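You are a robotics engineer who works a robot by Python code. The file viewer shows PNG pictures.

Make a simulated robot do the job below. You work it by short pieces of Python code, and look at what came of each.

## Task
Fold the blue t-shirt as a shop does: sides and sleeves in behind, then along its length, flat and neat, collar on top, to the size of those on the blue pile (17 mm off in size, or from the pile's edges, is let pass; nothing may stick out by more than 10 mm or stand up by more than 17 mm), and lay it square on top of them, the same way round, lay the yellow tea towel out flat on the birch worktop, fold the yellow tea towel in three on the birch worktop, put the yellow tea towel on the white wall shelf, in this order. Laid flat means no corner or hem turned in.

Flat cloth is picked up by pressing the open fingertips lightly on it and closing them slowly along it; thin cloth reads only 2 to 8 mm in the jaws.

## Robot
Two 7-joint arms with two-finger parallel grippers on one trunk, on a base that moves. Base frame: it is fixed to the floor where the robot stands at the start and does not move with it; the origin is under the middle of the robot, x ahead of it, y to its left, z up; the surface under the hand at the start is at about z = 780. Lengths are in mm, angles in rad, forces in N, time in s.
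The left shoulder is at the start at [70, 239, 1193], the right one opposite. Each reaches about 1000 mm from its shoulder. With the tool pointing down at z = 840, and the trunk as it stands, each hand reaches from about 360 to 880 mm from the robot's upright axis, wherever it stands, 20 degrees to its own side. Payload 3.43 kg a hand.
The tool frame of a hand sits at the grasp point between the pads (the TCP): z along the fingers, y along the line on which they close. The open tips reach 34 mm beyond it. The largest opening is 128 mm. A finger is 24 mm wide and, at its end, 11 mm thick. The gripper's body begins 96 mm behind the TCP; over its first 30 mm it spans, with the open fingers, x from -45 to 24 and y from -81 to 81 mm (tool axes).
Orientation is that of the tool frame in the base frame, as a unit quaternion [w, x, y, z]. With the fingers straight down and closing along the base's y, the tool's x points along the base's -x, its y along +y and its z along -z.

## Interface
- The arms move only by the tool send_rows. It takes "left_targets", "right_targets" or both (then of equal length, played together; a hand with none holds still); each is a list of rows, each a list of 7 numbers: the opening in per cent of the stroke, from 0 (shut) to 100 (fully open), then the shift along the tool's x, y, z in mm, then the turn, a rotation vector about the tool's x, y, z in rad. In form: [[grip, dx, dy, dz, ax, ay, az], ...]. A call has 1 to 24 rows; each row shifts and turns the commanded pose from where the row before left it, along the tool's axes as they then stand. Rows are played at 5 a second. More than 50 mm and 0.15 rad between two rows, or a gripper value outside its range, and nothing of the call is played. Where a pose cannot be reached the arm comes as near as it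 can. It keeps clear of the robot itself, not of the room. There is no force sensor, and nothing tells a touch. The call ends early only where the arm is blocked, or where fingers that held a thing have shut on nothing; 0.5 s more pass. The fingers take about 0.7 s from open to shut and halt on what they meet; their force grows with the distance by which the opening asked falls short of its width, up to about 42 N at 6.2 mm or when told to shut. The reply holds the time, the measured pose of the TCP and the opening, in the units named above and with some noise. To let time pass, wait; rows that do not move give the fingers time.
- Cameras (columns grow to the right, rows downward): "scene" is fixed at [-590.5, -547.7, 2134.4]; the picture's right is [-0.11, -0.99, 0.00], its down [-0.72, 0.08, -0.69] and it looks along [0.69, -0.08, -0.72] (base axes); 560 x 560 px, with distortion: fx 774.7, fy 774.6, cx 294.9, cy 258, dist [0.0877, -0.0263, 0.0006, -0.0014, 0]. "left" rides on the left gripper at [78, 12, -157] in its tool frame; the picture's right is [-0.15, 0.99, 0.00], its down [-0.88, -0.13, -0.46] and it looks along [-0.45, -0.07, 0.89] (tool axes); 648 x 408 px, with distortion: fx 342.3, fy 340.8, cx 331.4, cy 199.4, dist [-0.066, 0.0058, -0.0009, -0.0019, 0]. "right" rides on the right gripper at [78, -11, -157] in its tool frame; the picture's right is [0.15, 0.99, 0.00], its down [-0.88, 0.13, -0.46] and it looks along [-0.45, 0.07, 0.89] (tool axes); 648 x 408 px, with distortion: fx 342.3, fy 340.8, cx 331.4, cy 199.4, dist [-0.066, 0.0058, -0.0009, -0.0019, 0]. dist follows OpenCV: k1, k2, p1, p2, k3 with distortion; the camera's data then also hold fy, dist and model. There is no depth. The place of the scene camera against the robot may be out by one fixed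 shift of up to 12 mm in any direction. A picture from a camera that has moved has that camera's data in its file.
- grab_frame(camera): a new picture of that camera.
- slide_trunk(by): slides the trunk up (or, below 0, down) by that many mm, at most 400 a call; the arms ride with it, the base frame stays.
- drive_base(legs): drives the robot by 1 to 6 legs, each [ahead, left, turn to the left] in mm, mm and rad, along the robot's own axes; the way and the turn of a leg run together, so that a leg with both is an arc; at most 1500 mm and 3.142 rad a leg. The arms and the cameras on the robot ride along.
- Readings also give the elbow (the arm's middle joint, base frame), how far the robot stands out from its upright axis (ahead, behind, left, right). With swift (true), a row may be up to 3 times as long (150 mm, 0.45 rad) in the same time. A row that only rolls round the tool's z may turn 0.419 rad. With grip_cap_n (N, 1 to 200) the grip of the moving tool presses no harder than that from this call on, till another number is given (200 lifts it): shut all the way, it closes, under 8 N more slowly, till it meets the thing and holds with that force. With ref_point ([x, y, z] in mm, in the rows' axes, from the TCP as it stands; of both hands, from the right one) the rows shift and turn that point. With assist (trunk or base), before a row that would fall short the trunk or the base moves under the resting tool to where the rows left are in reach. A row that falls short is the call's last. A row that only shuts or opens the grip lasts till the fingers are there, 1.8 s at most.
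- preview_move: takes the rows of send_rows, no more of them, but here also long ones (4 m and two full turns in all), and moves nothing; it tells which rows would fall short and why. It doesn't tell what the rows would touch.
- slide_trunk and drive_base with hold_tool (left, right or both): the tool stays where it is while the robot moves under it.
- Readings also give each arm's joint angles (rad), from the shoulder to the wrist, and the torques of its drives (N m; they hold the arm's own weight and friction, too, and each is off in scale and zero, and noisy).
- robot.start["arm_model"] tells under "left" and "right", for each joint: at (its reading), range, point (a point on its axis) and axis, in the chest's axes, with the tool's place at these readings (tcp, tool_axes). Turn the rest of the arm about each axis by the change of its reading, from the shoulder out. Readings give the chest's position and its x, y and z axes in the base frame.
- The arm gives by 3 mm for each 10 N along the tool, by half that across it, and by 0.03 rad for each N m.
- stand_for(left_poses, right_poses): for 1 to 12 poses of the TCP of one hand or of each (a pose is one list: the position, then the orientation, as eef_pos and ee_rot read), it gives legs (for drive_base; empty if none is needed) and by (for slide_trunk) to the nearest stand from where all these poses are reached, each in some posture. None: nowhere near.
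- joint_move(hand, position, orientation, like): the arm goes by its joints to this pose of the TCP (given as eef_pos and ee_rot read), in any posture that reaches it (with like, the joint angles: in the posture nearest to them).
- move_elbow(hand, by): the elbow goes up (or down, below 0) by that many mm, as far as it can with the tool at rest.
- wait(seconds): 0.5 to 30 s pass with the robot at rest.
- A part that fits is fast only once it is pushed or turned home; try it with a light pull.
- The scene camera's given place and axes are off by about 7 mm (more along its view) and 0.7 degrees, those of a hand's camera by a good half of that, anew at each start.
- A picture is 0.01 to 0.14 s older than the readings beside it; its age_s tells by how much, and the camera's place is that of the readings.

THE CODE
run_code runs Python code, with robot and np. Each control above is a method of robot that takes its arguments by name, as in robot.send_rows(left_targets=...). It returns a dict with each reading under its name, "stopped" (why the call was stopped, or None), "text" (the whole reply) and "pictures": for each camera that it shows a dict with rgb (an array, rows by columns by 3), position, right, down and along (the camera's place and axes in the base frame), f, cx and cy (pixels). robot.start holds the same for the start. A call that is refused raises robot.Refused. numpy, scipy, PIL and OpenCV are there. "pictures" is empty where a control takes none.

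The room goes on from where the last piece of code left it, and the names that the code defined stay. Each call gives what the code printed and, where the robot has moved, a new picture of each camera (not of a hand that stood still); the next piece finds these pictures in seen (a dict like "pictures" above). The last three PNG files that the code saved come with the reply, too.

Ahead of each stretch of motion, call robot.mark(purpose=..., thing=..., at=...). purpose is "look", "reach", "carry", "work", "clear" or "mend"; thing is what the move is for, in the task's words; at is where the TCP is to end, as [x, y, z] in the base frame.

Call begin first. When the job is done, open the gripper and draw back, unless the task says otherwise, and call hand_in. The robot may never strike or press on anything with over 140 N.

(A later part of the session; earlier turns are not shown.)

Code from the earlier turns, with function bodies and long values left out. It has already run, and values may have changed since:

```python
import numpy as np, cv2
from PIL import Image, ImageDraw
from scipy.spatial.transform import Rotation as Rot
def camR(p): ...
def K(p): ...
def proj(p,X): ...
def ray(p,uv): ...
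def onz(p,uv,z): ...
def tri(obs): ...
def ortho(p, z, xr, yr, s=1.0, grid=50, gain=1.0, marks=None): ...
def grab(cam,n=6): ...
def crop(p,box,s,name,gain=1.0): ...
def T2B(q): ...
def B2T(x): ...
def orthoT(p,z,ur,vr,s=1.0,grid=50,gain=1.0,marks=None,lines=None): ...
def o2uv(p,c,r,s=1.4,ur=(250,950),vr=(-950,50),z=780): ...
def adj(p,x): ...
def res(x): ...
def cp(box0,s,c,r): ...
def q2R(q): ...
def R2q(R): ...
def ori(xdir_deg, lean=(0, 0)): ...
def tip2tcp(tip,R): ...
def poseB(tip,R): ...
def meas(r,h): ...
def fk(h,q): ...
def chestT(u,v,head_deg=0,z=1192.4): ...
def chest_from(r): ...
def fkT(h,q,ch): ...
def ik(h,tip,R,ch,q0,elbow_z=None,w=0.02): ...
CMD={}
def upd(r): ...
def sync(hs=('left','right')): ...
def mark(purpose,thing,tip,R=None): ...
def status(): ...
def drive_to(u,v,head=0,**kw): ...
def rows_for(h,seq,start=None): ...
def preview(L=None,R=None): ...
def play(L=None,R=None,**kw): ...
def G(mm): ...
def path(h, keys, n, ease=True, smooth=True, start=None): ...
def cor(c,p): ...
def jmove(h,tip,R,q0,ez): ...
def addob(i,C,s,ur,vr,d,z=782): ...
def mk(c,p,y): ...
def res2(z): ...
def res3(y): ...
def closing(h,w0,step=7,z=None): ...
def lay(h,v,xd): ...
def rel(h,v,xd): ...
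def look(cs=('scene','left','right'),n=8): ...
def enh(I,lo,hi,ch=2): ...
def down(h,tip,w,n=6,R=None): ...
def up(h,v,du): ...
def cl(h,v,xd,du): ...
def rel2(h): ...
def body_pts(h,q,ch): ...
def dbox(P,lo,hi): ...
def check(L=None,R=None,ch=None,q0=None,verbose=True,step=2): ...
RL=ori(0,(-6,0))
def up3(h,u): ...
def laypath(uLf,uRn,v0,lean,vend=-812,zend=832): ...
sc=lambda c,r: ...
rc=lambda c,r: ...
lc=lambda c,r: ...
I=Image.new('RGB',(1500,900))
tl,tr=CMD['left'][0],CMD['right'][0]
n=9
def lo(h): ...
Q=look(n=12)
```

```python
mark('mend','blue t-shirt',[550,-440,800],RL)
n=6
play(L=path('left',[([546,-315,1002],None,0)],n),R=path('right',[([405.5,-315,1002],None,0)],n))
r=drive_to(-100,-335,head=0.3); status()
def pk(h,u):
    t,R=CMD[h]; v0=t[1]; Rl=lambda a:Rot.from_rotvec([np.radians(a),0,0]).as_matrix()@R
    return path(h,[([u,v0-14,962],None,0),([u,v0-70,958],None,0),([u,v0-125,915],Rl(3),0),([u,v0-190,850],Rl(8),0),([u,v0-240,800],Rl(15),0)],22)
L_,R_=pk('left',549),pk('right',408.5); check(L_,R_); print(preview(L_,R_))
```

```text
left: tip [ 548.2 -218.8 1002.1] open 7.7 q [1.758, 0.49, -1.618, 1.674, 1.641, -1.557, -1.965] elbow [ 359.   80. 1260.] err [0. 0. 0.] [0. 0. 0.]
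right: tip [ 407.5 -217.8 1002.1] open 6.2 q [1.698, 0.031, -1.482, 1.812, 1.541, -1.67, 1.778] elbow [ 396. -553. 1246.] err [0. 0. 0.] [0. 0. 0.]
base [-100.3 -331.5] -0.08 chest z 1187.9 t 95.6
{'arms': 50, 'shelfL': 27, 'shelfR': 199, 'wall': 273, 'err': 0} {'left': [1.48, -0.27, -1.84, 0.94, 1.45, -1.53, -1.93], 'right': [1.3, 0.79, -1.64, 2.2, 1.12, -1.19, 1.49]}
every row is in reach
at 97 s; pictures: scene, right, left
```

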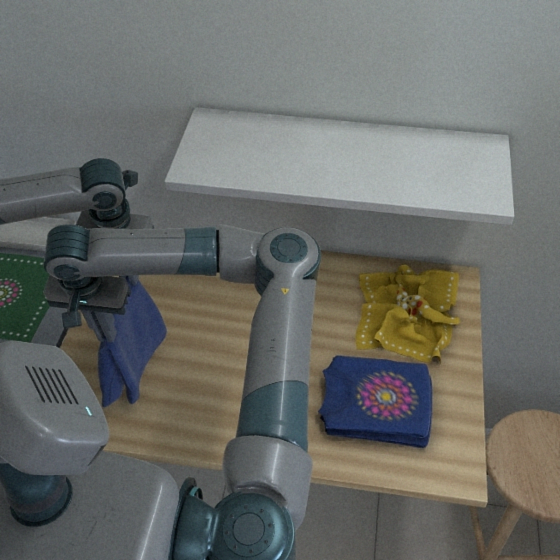

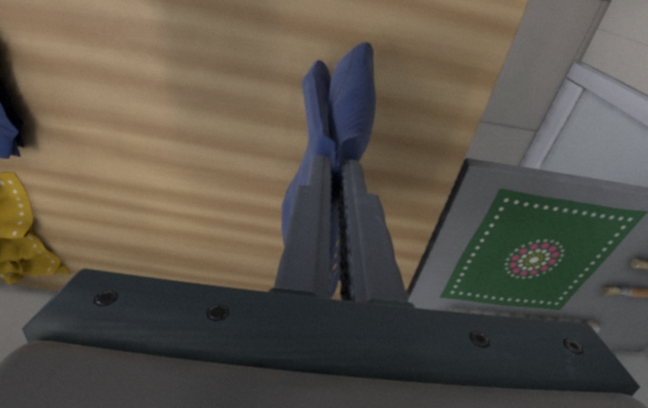

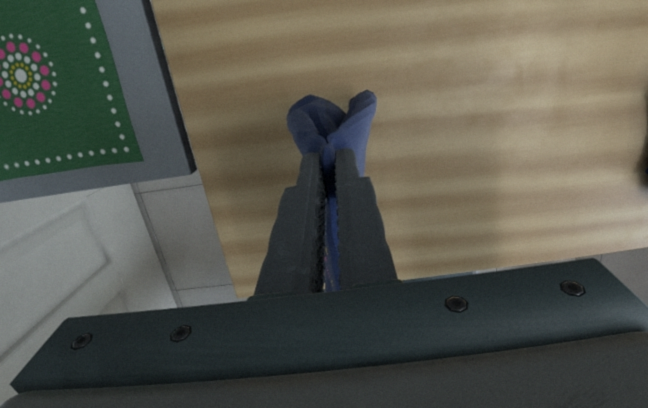

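```python
play(L=L_,R=R_); status()
Q=look(n=8); crop(Q['scene'],(100,280,330,470),4.5,'a.png',2)
def rel3(h):
    t,R=CMD[h]
    return [(t+[0,-.5,1],R,G(18)),(t+[0,-2,3],R,G(30)),(t+[0,-6,13],R,G(38)),(t+[0,-10,32],R,G(40))]
play(L=rel3('left'),R=rel3('right'))
mark('mend','blue t-shirt',[600,-285,783])
n=9
L_=path('left',[([555,-440,880],ori(0,(-8,-5)),G(40)),([575,-330,905],ori(0,(-10,0)),G(40))],n);R_=path('right',[([400,-440,880],ori(180,(-8,-5)),G(40)),([372,-330,905],ori(180,(-5,0)),G(40))],n)
check(L_,R_); play(L=L_,R=R_); status()
Q=look(n=12)
I=Image.new('RGB',(1600,900))
I.paste(orthoT(Q['left'],790,(300,660),(-510,-190),2.5,gain=2,grid=25),(0,0)); I.paste(orthoT(Q['right'],790,(300,660),(-510,-190),2.5,gain=2,grid=25),(800,0)); I.save('b.png')
orthoT(Q['scene'],790,(300,660),(-510,-190),2.5,gain=2,grid=25).save('c.png')
```

```text
left: tip [ 549.2 -458.3  799.1] open 7.7 q [1.478, -0.251, -1.833, 0.972, 1.44, -1.536, -1.906] elbow [ 376. -230. 1142.] err [ 0.2  0.5 -0.9] [ 0.1 -0.2 -0.1]
right: tip [ 408.8 -457.7  800.2] open 6.2 q [1.297, 0.789, -1.632, 2.213, 1.103, -1.208, 1.501] elbow [ 284. -853. 1098.] err [0.3 0.1 0.2] [-0.1 -0.3  0.2]
base [-100.3 -331.5] -0.08 chest z 1187.7 t 104.5
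{'arms': 51, 'shelfL': 24, 'shelfR': 204, 'wall': 262, 'err': 0} {'left': [1.61, 0.25, -1.67, 1.51, 1.44, -1.43, -1.86], 'right': [1.55, 0.29, -1.59, 2.09, 1.46, -1.58, 1.8]}
left: tip [ 575.2 -329.2  904.8] open 40.6 q [1.635, 0.25, -1.695, 1.527, 1.47, -1.415, -1.852] elbow [ 393.  -18. 1207.] err [ 0.2  0.8 -0.2] [-0.1  0.2 -0.1]
right: tip [ 372.  -328.5  905.5] open 38.2 q [1.573, 0.29, -1.59, 2.1, 1.471, -1.578, 1.812] elbow [ 391. -662. 1183.] err [0.  1.5 0.5] [-0.1 -0.1 -0. ]
base [-100.3 -331.5] -0.08 chest z 1182.9 t 109.2
at 109 s; pictures: scene, right, left, a.png, b.png, c.png
```

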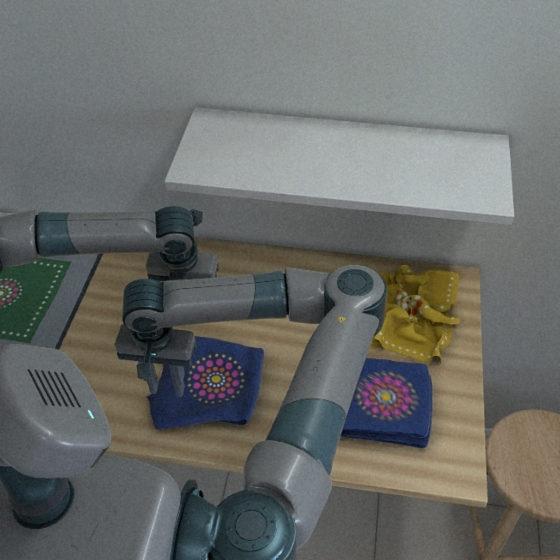

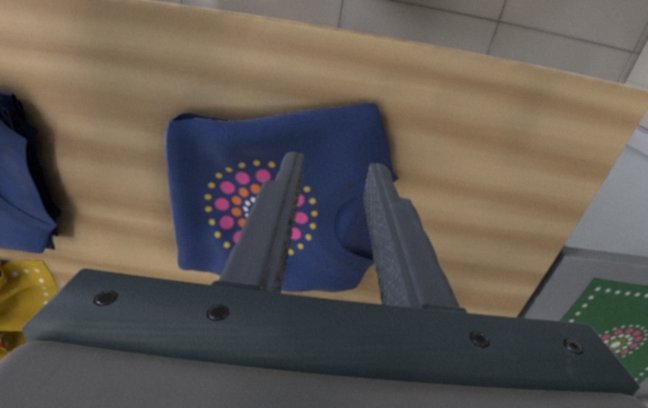

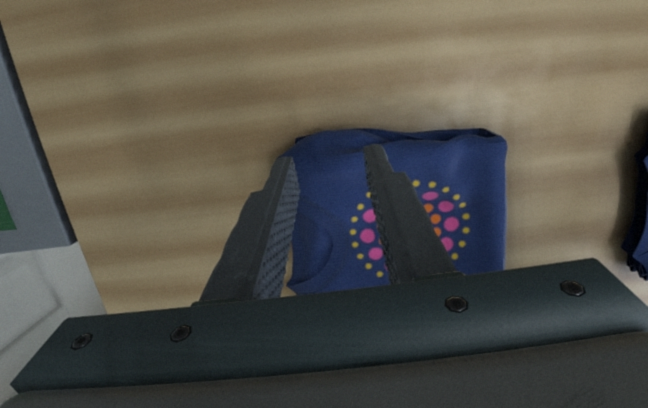

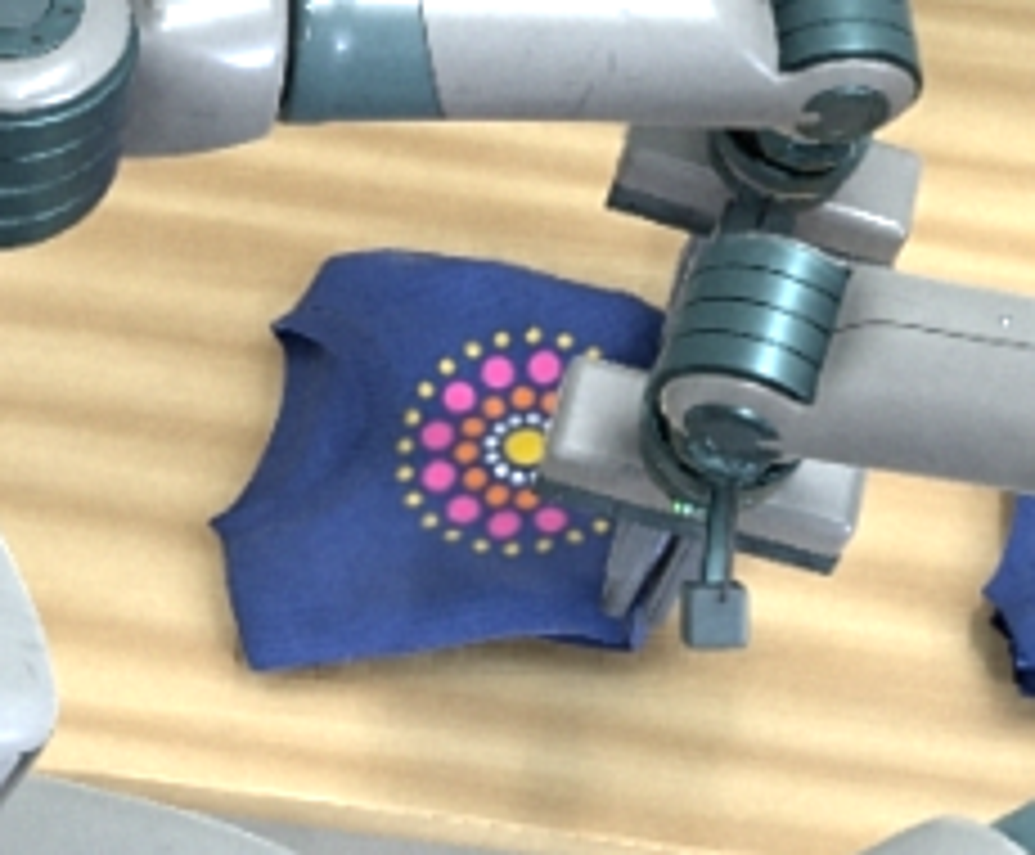

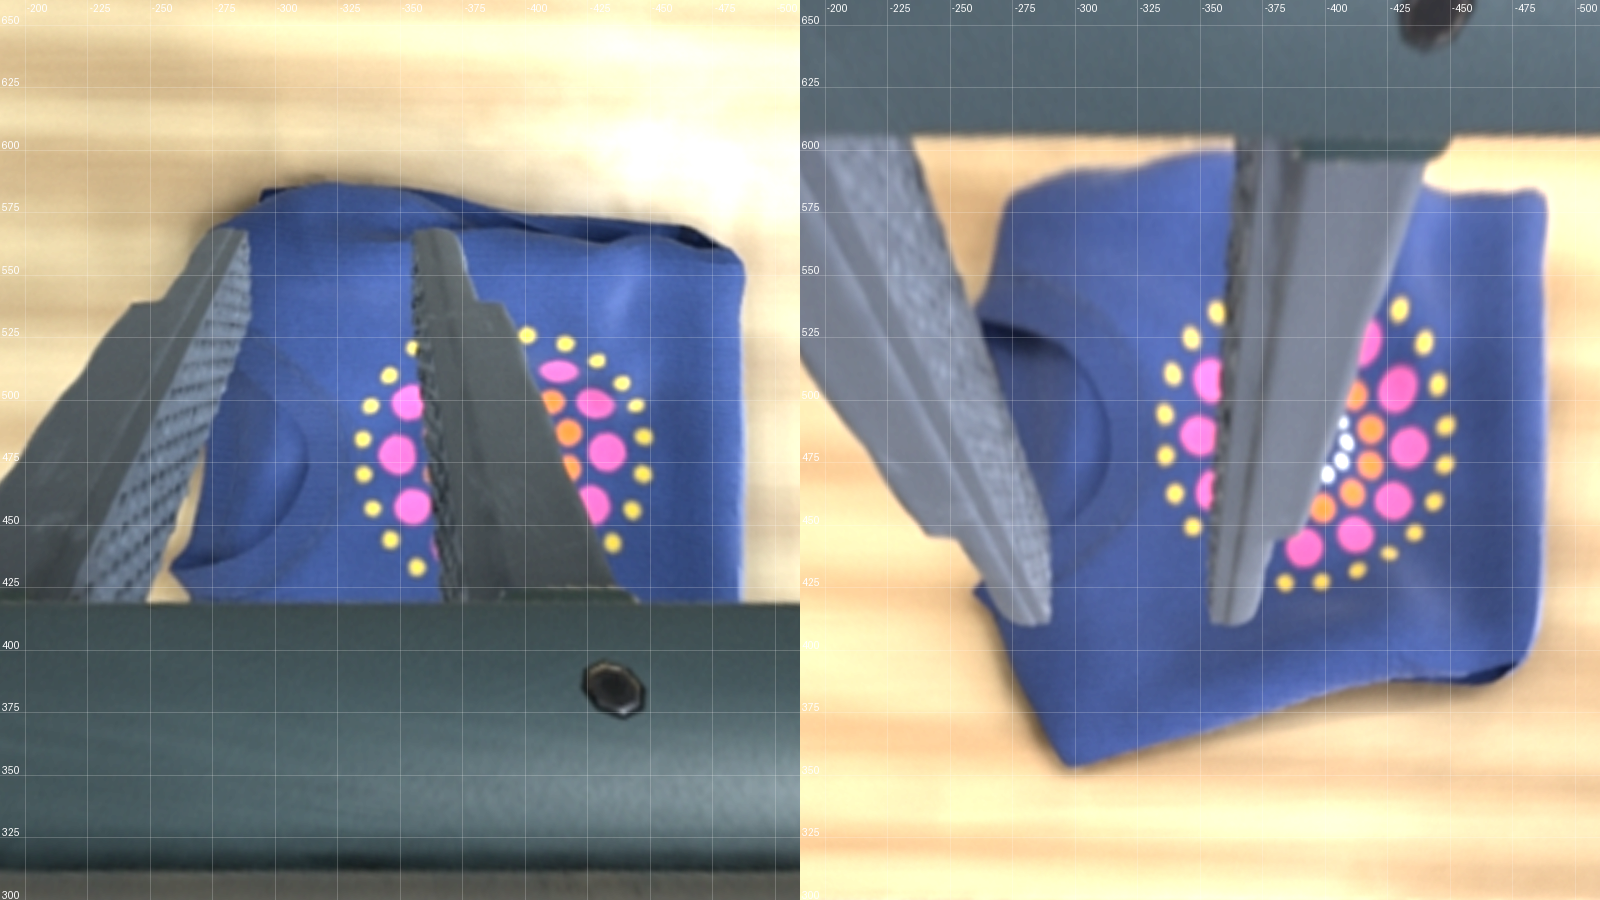

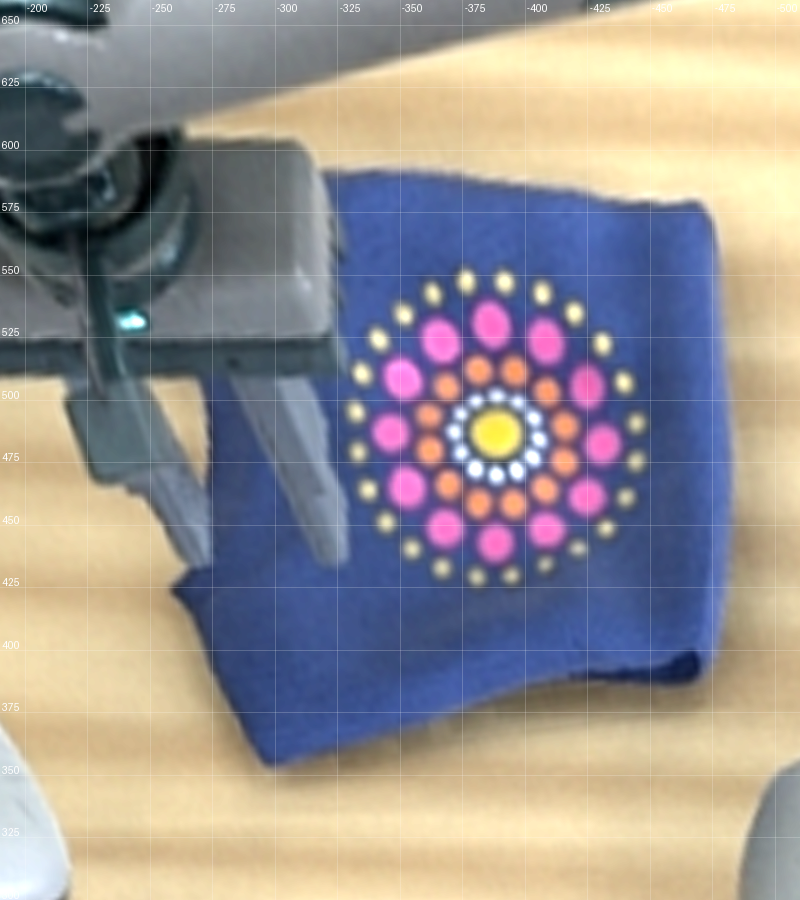

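```python
mark('mend','blue t-shirt',[533,-266,790])
n=13
L_=path('left',[([540,-262,850],ori(90,(0,10)),G(36))],n);R_=path('right',[([356,-312,850],ori(-100,(-12,0)),G(30))],n)
check(L_,R_); print(preview(L_,R_)); play(L=L_,R=R_); status()
Q=look(n=12)
crop(Q['left'],(130,30,530,300),3.4,'b.png',2.6); crop(Q['right'],(130,30,530,300),3.4,'c.png',2.3)
```

```text
{'arms': 52, 'shelfL': 24, 'shelfR': 201, 'wall': 258, 'err': 0} {'left': [1.49, 0.47, -1.63, 1.6, 1.57, -1.32, -0.45], 'right': [1.59, 0.21, -1.8, 2.17, 1.26, -1.46, 0.6]}
every row is in reach
left: tip [ 539.8 -261.1  849.1] open 37.6 q [1.497, 0.48, -1.628, 1.614, 1.571, -1.323, -0.447] elbow [ 365.   76. 1150.] err [-0.2  0.9 -0.9] [-0.1 -0.1 -0.2]
right: tip [ 356.5 -311.7  849.8] open 29.1 q [1.59, 0.204, -1.791, 2.18, 1.262, -1.475, 0.616] elbow [ 397. -627. 1182.] err [ 0.5  0.3 -0.2] [-0.1 -0.3 -0. ]
base [-100.3 -331.5] -0.08 chest z 1180.4 t 113.2
at 113 s; pictures: scene, right, left, b.png, c.png
```

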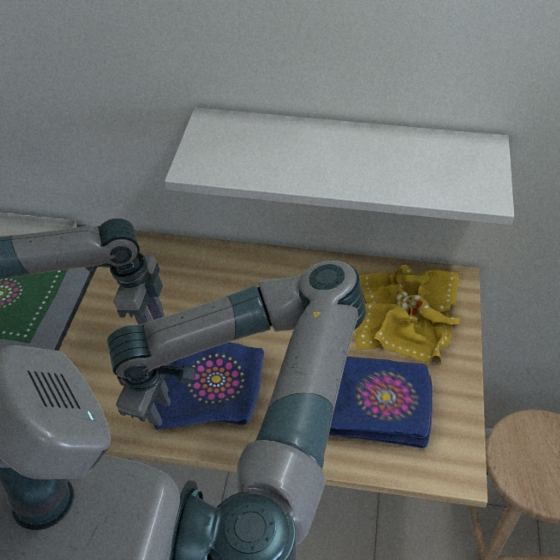

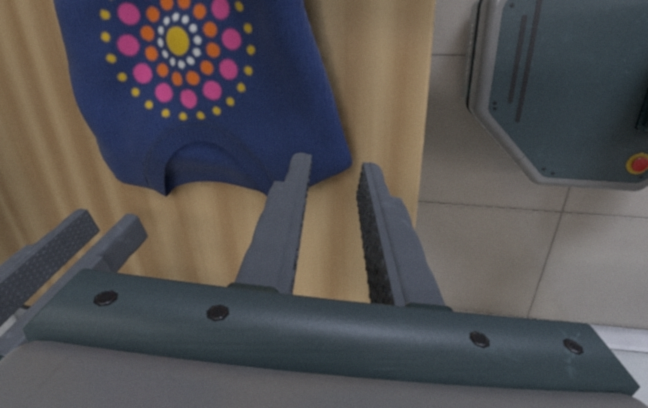

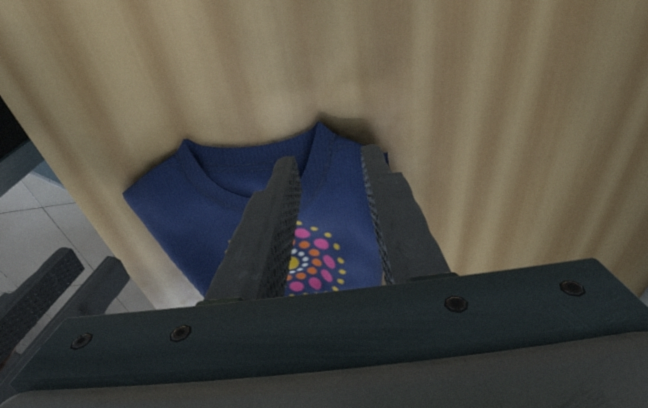

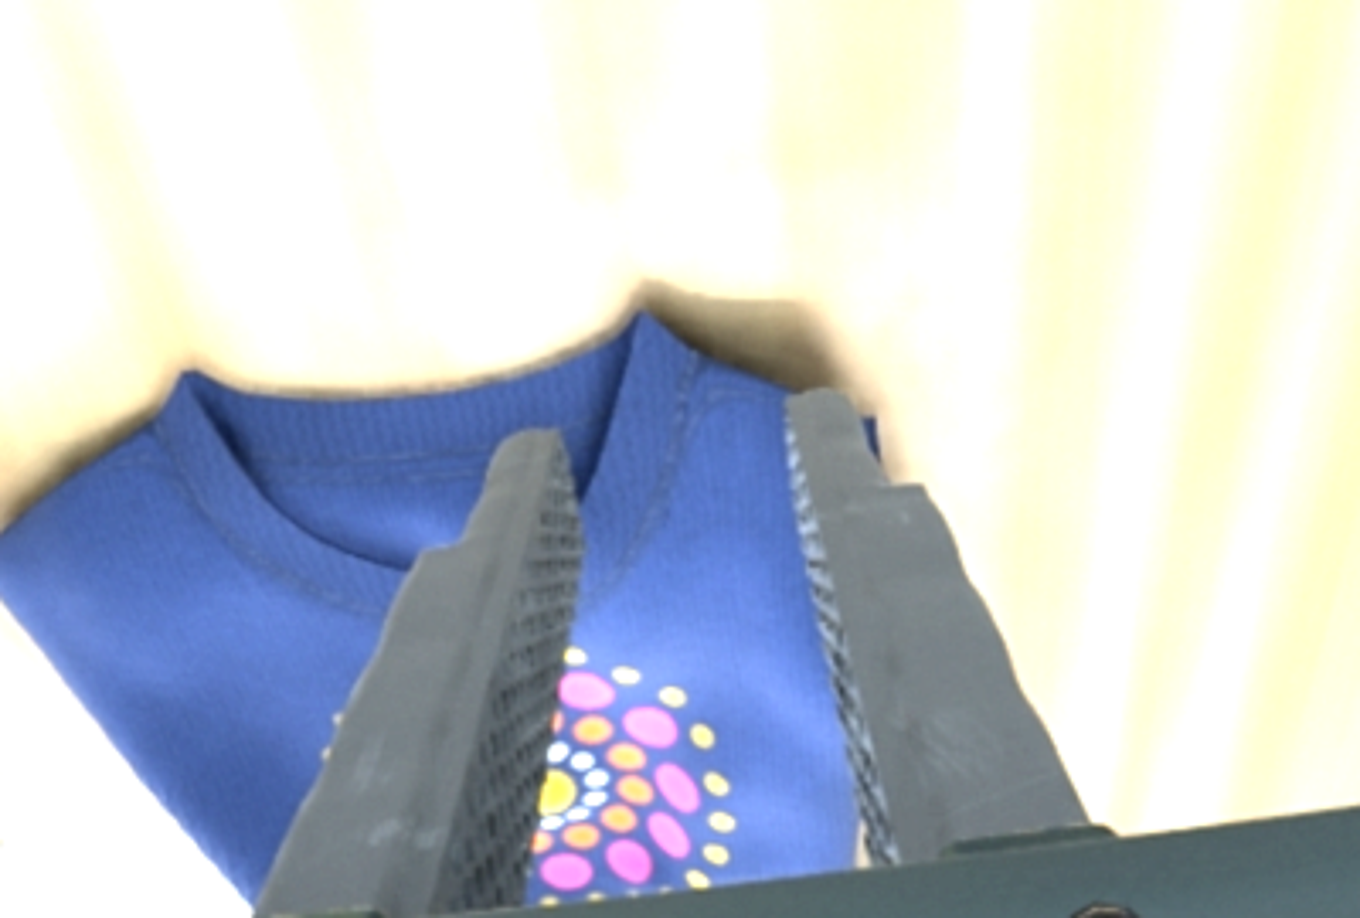

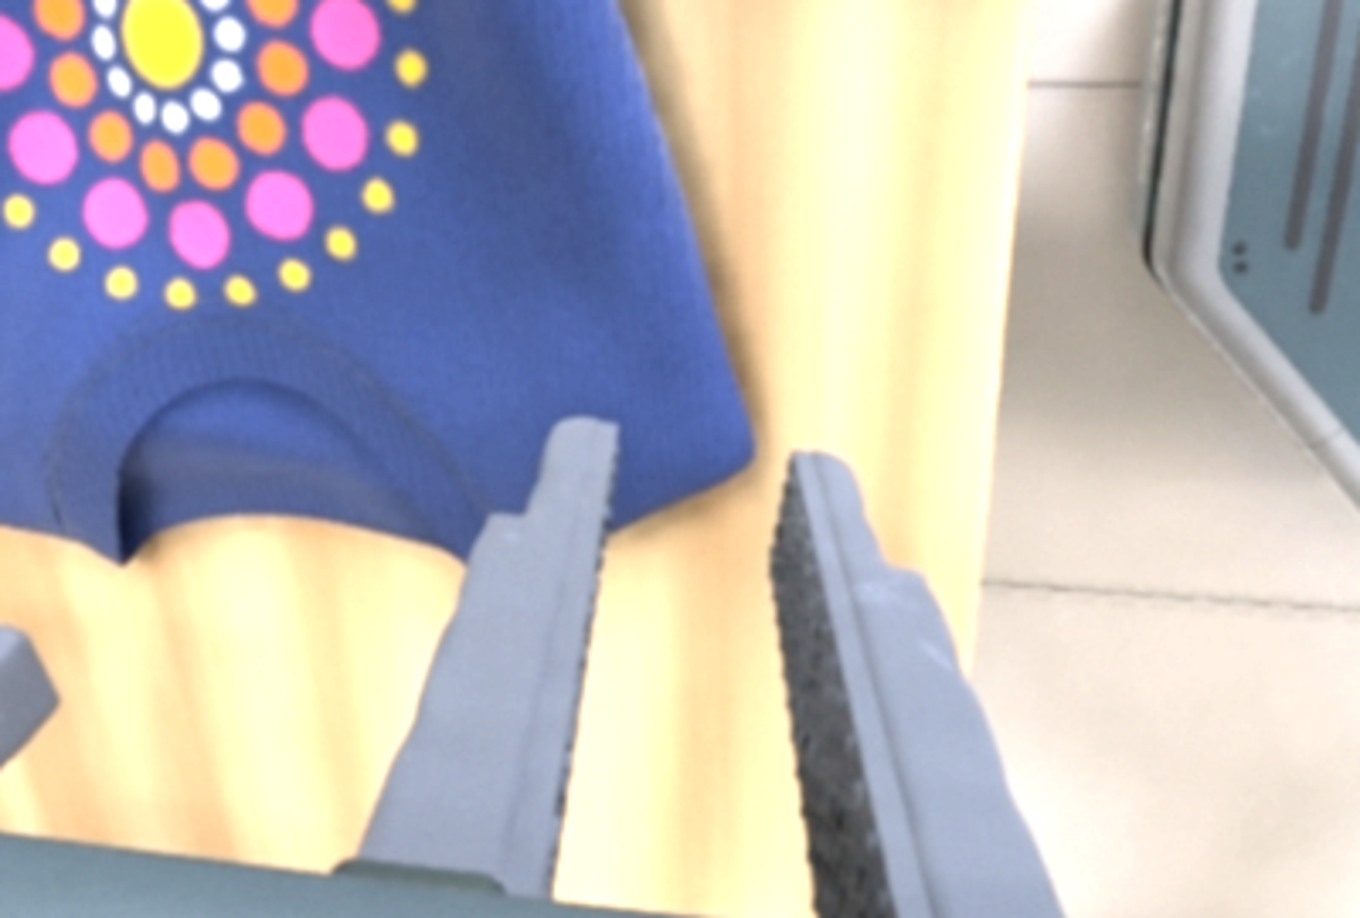

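```python
rc=lambda c,r:(Q['right'],cp((130,30),3.4,c,r)); lc=lambda c,r:(Q['left'],cp((130,30),3.4,c,r))
for n_,o in dict(colF=[lc(643,312),rc(123,565)],nearSh=[(Q['left'],(123.5,193)),rc(752,455)],print=[lc(551,793),rc(164,40)]).items():
    X,e=tri(o); print(n_,B2T(X),e)
for zz in(782,800): print('colN',B2T(onz(*lc(187,370),zz)),'darkcorner',B2T(onz(*lc(877,418),zz)),'edge',B2T(onz(*lc(790,393),zz)),B2T(onz(*lc(697,352),zz)),'backneck',B2T(onz(*lc(560,352),zz)))
RLh=ori(90,(0,0)); RRh=ori(-90,(-10,0))
for st in((-100,-331),(-100,-400)):
  for vt in(-480,-520):
    L3=path('left',[([535,vt,1225],RLh,0),([535,-100,800],RLh,0)],20,start=([535,-270,790],RLh,0),smooth=False);R3=path('right',[([358,vt-40,1185],RRh,0),([358,-140,800],RRh,0)],20,start=([358,-310,790],RRh,0),smooth=False)
    print(st,vt); check(L3[:10],R3[:10],ch=chestT(*st,z=1182)); check(L3,R3,ch=chestT(*st,z=1182))
```

```text
colF [ 534.02 -256.07  790.6 ] [0.3, 0.3]
nearSh [ 357.37 -295.49  785.59] [0.2, 0.2]
print [ 483.48 -390.58  797.63] [1.4, 1.4]
colN [ 428.22 -256.6   782.  ] darkcorner [ 583.27 -294.91  782.  ] edge [ 563.45 -285.    782.  ] [ 543.55 -271.19  782.  ] backneck [ 512.99 -266.24  782.  ]
colN [ 437.48 -248.86  800.  ] darkcorner [ 580.93 -284.32  800.  ] edge [ 562.59 -275.14  800.  ] [ 544.18 -262.37  800.  ] backneck [ 515.91 -257.79  800.  ]
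(-100, -331) -480
{'arms': 24, 'shelfL': 35, 'shelfR': 209, 'wall': 281, 'err': 0} {'left': [1.98, -0.16, -1.46, 0.81, 1.85, -1.87, -0.53], 'right': [2.08, 0.69, -1.46, 2.16, 1.97, -1.69, -0.06]}
{'arms': 24, 'shelfL': 35, 'shelfR': 209, 'wall': 281, 'err': 0} {'left': [1.45, 0.67, -1.7, 1.61, 1.47, -1.38, -0.61], 'right': [1.53, -0.19, -1.85, 1.68, 1.33, -1.36, 0.36]}
(-100, -331) -520
{'arms': 24, 'shelfL': 35, 'shelfR': 210, 'wall': 281, 'err': 4} {'left': [2.02, -0.28, -1.57, 0.64, 1.94, -1.84, -0.6], 'right': [2.08, 0.78, -1.47, 2.18, 1.97, -1.7, -0.13]}
{'arms': 24, 'shelfL': 35, 'shelfR': 210, 'wall': 281, 'err': 4} {'left': [1.55, 0.66, -1.85, 1.61, 1.54, -1.29, -0.61], 'right': [1.53, -0.19, -1.85, 1.68, 1.33, -1.36, 0.35]}
(-100, -400) -480
{'arms': 24, 'shelfL': 35, 'shelfR': 204, 'wall': 281, 'err': 0} {'left': [1.98, 0.02, -1.47, 1.04, 1.88, -1.86, -0.49], 'right': [2.03, 0.51, -1.4, 2.1, 1.95, -1.7, 0.06]}
{'arms': 24, 'shelfL': 35, 'shelfR': 204, 'wall': 281, 'err': 0} {'left': [1.46, 0.79, -1.7, 1.6, 1.48, -1.36, -0.74], 'right': [1.51, -0.34, -1.84, 1.46, 1.37, -1.36, 0.28]}
(-100, -400) -520
{'arms': 24, 'shelfL': 35, 'shelfR': 204, 'wall': 281, 'err': 0} {'left': [1.98, -0.07, -1.47, 0.94, 1.87, -1.86, -0.5], 'right': [2.03, 0.6, -1.41, 2.14, 1.95, -1.71, 0.01]}
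{'arms': 24, 'shelfL': 35, 'shelfR': 204, 'wall': 281, 'err': 0} {'left': [1.46, 0.79, -1.7, 1.6, 1.48, -1.36, -0.74], 'right': [1.51, -0.34, -1.84, 1.46, 1.37, -1.36, 0.28]}
at 113 s; pictures: none, as the robot has not moved
```

```python
RLh=ori(0,(-3,0)); RRh=ori(-104,(-4,0))
n=12
L_=path('left',[([534,-266,822],RLh,G(34)),([534,-266,794],RLh,G(34))],n)+[(np.array([534,-266,zz]),RLh,G(34)) for zz in(787,782,779.6)]
R_=path('right',[([365,-313,822],RRh,G(28)),([365,-313,795],RRh,G(28))],n)+[(np.array([365,-313,zz]),RRh,G(28)) for zz in(788,783,780.8)]
check(L_,R_); print(preview(L_,R_)); play(L=L_,R=R_); status()
Q=look(n=6,cs=('left','right')); crop(Q['left'],(200,80,460,260),3,'b.png',2.6); crop(Q['right'],(200,80,460,260),3,'c.png',2.3)
```

```text
{'arms': 34, 'shelfL': 78, 'shelfR': 201, 'wall': 271, 'err': 0} {'left': [1.47, 0.36, -1.77, 1.58, 1.42, -1.32, -1.89], 'right': [1.47, 0.23, -1.83, 2.01, 1.28, -1.38, 0.5]}
every row is in reach
Traceback (most recent call last):
  File "code44", line 6, in <module>
    check(L_,R_); print(preview(L_,R_)); play(L=L_,R=R_); status()
                                         ~~~~^^^^^^^^^^^
AssertionError: ('left', np.float64(26.18000841847493), np.float64(0.15740189905939675))
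at 113 s; pictures: scene
```

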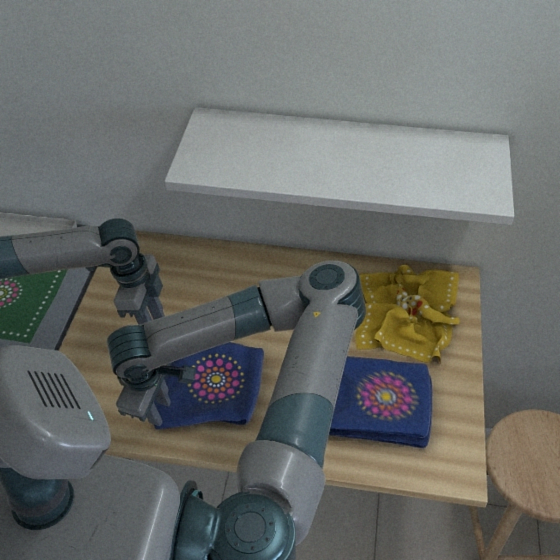

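```python
n=14
L_=path('left',[([534,-266,822],RLh,G(34)),([534,-266,800],RLh,G(34))],n)+[(np.array([534,-266,zz]),RLh,G(34)) for zz in(790,783,779.6)]
R_=path('right',[([358,-313,835],ori(-102,(-9,0)),G(28)),([365,-313,800],RRh,G(28))],n)+[(np.array([365,-313,zz]),RRh,G(28)) for zz in(790,784,780.8)]
play(L=L_,R=R_); status()
Q=look(n=6,cs=('left','right')); crop(Q['left'],(200,80,460,260),3,'b.png',2.6); crop(Q['right'],(200,80,460,260),3,'c.png',2.3)
```

```text
left: tip [ 533.6 -265.8  784.9] open 34.4 q [1.456, 0.379, -1.742, 1.593, 1.405, -1.335, -1.892] elbow [ 377.   36. 1130.] err [-0.4  0.2  5.3] [-0.5  0.   0.2]
right: tip [ 365.7 -312.7  784.4] open 29.4 q [1.466, 0.229, -1.824, 2.012, 1.279, -1.389, 0.506] elbow [ 392. -638. 1130.] err [0.7 0.3 3.6] [-0.1 -0.2  0.1]
base [-100.3 -331.5] -0.08 chest z 1182.5 t 117.0
at 117 s; pictures: scene, right, left, b.png, c.png
```

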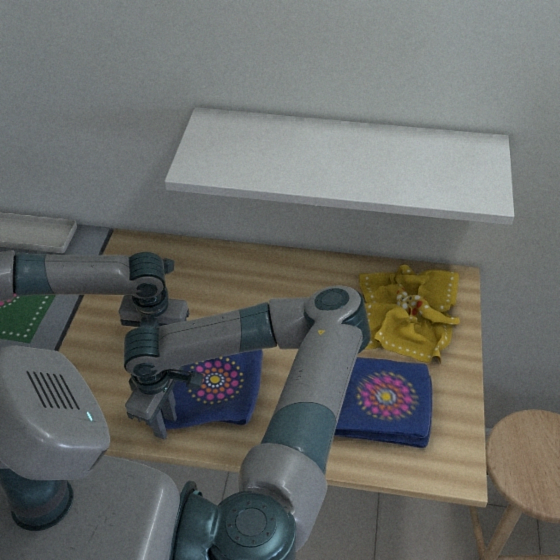

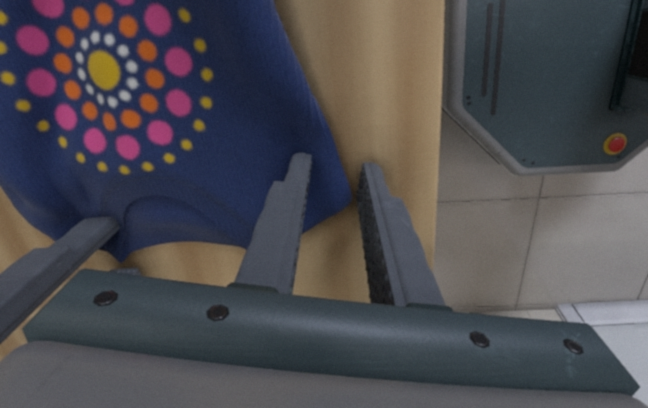

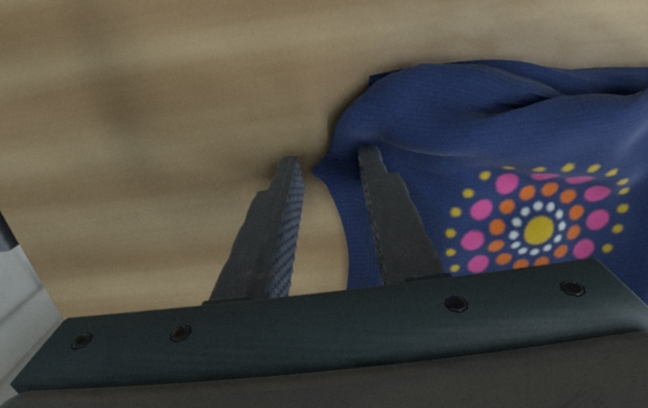

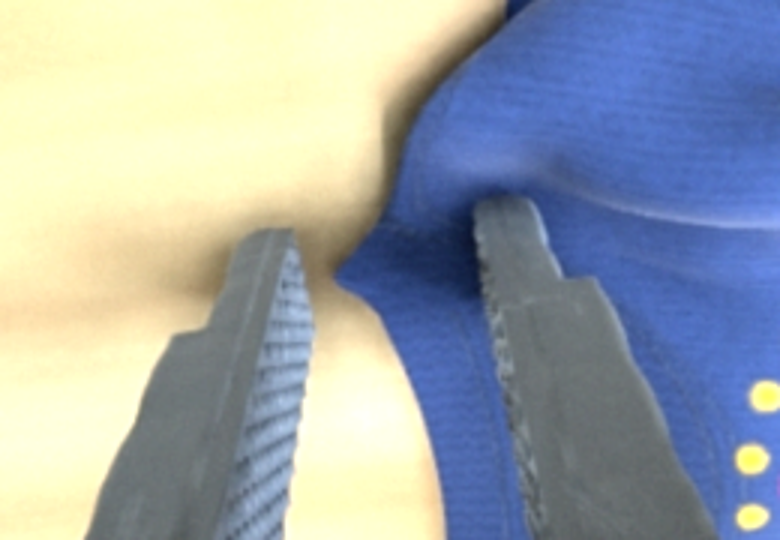

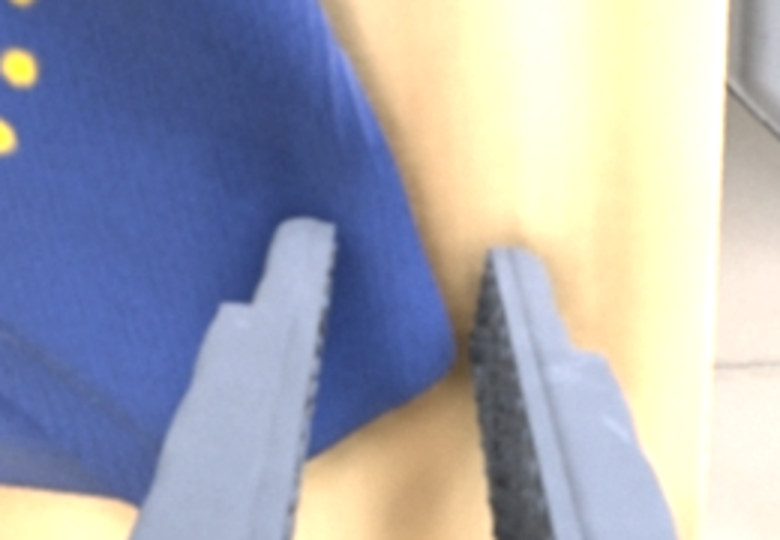

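```python
RL2=ori(0,(-3,6))
L_=[(np.array([534,-266,780.3]),ori(0,(-3,3)),G(34)),(np.array([534,-266,780.3]),RL2,G(31))]+[(np.array([534,-266-d,780.6]),RL2,G(w)) for w,d in((24,1),(17,2),(10,3),(0,4),(0,4))]
R_=[(np.array([365+d,-313,781.2]),RRh,G(w)) for w,d in((28,0),(28,0),(22,1.5),(16,3),(10,4.5),(0,6),(0,6))]
play(L=L_,R=R_); status()
Q=look(n=6,cs=('left','right')); crop(Q['left'],(200,80,460,260),3,'b.png',2.6); crop(Q['right'],(200,80,460,260),3,'c.png',2.3)
```

```text
left: tip [ 534.  -268.5  783.2] open 2.2 q [1.431, 0.429, -1.714, 1.616, 1.415, -1.258, -1.927] elbow [ 370.   57. 1123.] err [-0.   1.5  2.6] [-0.1 -0.1  0.1]
right: tip [ 370.5 -312.4  784.1] open 2.9 q [1.464, 0.234, -1.822, 1.998, 1.285, -1.381, 0.485] elbow [ 391. -641. 1130.] err [-0.5  0.6  2.9] [0.1 0.  0.2]
base [-100.3 -331.4] -0.08 chest z 1183.4 t 119.0
at 119 s; pictures: scene, right, left, b.png, c.png
```

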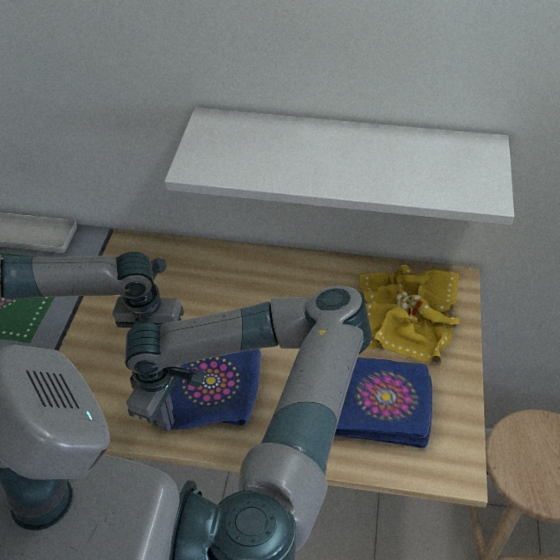

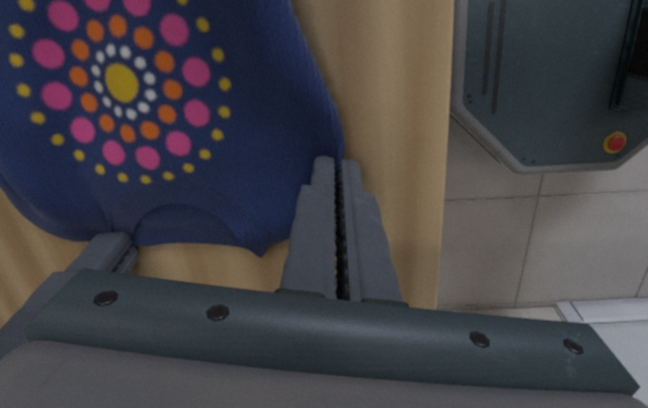

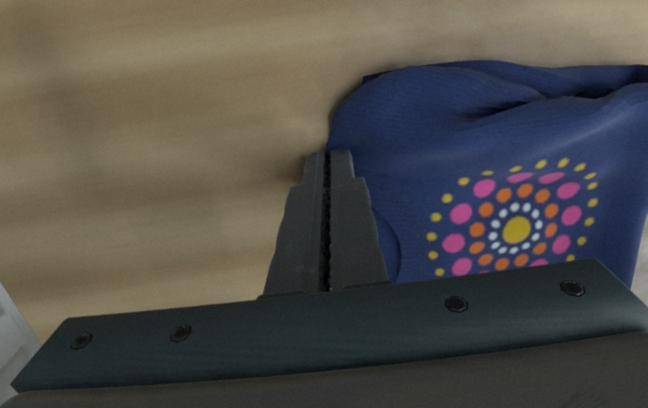

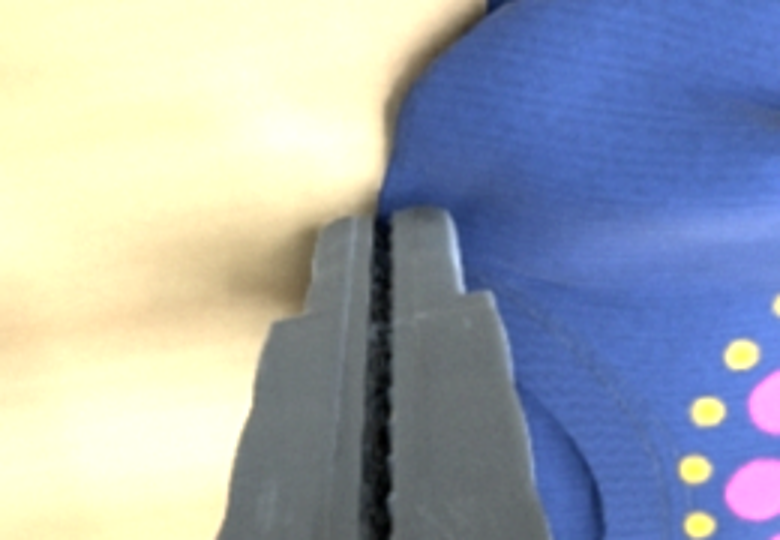

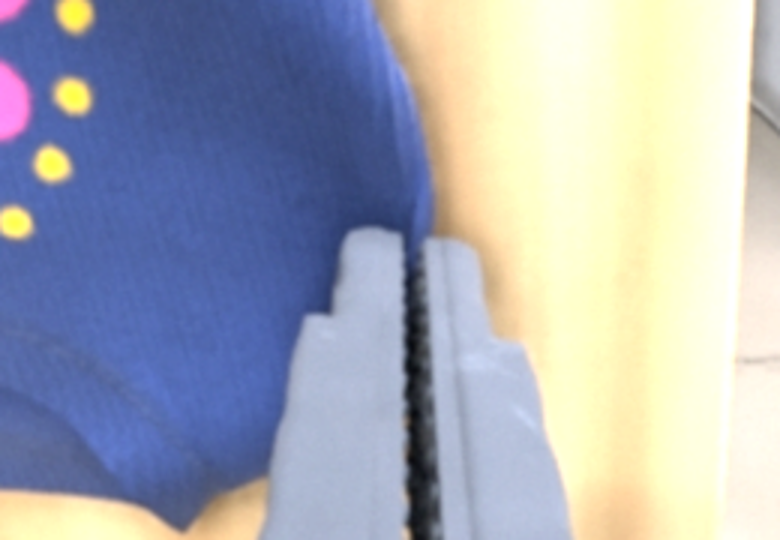

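```python
mark('mend','blue t-shirt',[534,-495,1225])
n=22
L_=path('left',[([534,-285,830],None,0),([534,-345,920],ori(0,(-3,2)),0),([534,-440,1080],ori(0,(-4,0)),0),([534,-495,1225],None,0)],n)
R_=path('right',[([372,-322,822],None,0),([373,-366,895],ori(-104,(-6,0)),0),([374,-446,1047],ori(-104,(-8,0)),0),([374,-495,1188],None,0)],n)
check(L_,R_); print(preview(L_,R_), max(np.linalg.norm(a[0]-b[0]) for a,b in zip(L_,R_)))
play(L=L_,R=R_); status()
Q=look(n=10)
crop(Q['left'],(160,30,500,300),3,'b.png',2.6); crop(Q['right'],(100,30,500,300),3,'c.png',2.3); crop(Q['scene'],(150,150,400,450),3.5,'a.png',2)
```

```text
{'arms': 27, 'shelfL': 33, 'shelfR': 203, 'wall': 278, 'err': 0} {'left': [2.05, -0.29, -1.45, 0.66, 1.82, -1.88, -2.14], 'right': [2.08, 0.68, -1.41, 2.04, 2.02, -1.78, 0.11]}
every row is in reach 168.05006477196173
left: tip [ 534.4 -494.9 1224.7] open 2.2 q [2.039, -0.251, -1.442, 0.742, 1.817, -1.866, -2.087] elbow [ 333. -231. 1379.] err [ 0.4  0.1 -0.3] [ 0.2  0.1 -0. ]
right: tip [ 373.2 -494.2 1187.9] open 2.9 q [2.079, 0.677, -1.401, 2.073, 2.016, -1.768, 0.14] elbow [ 277. -815. 1369.] err [-0.8  0.8 -0.1] [ 0.1 -0.2 -0. ]
base [-100.3 -331.5] -0.08 chest z 1191.3 t 124.7
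at 127 s; pictures: scene, right, left, b.png, c.png, a.png
```

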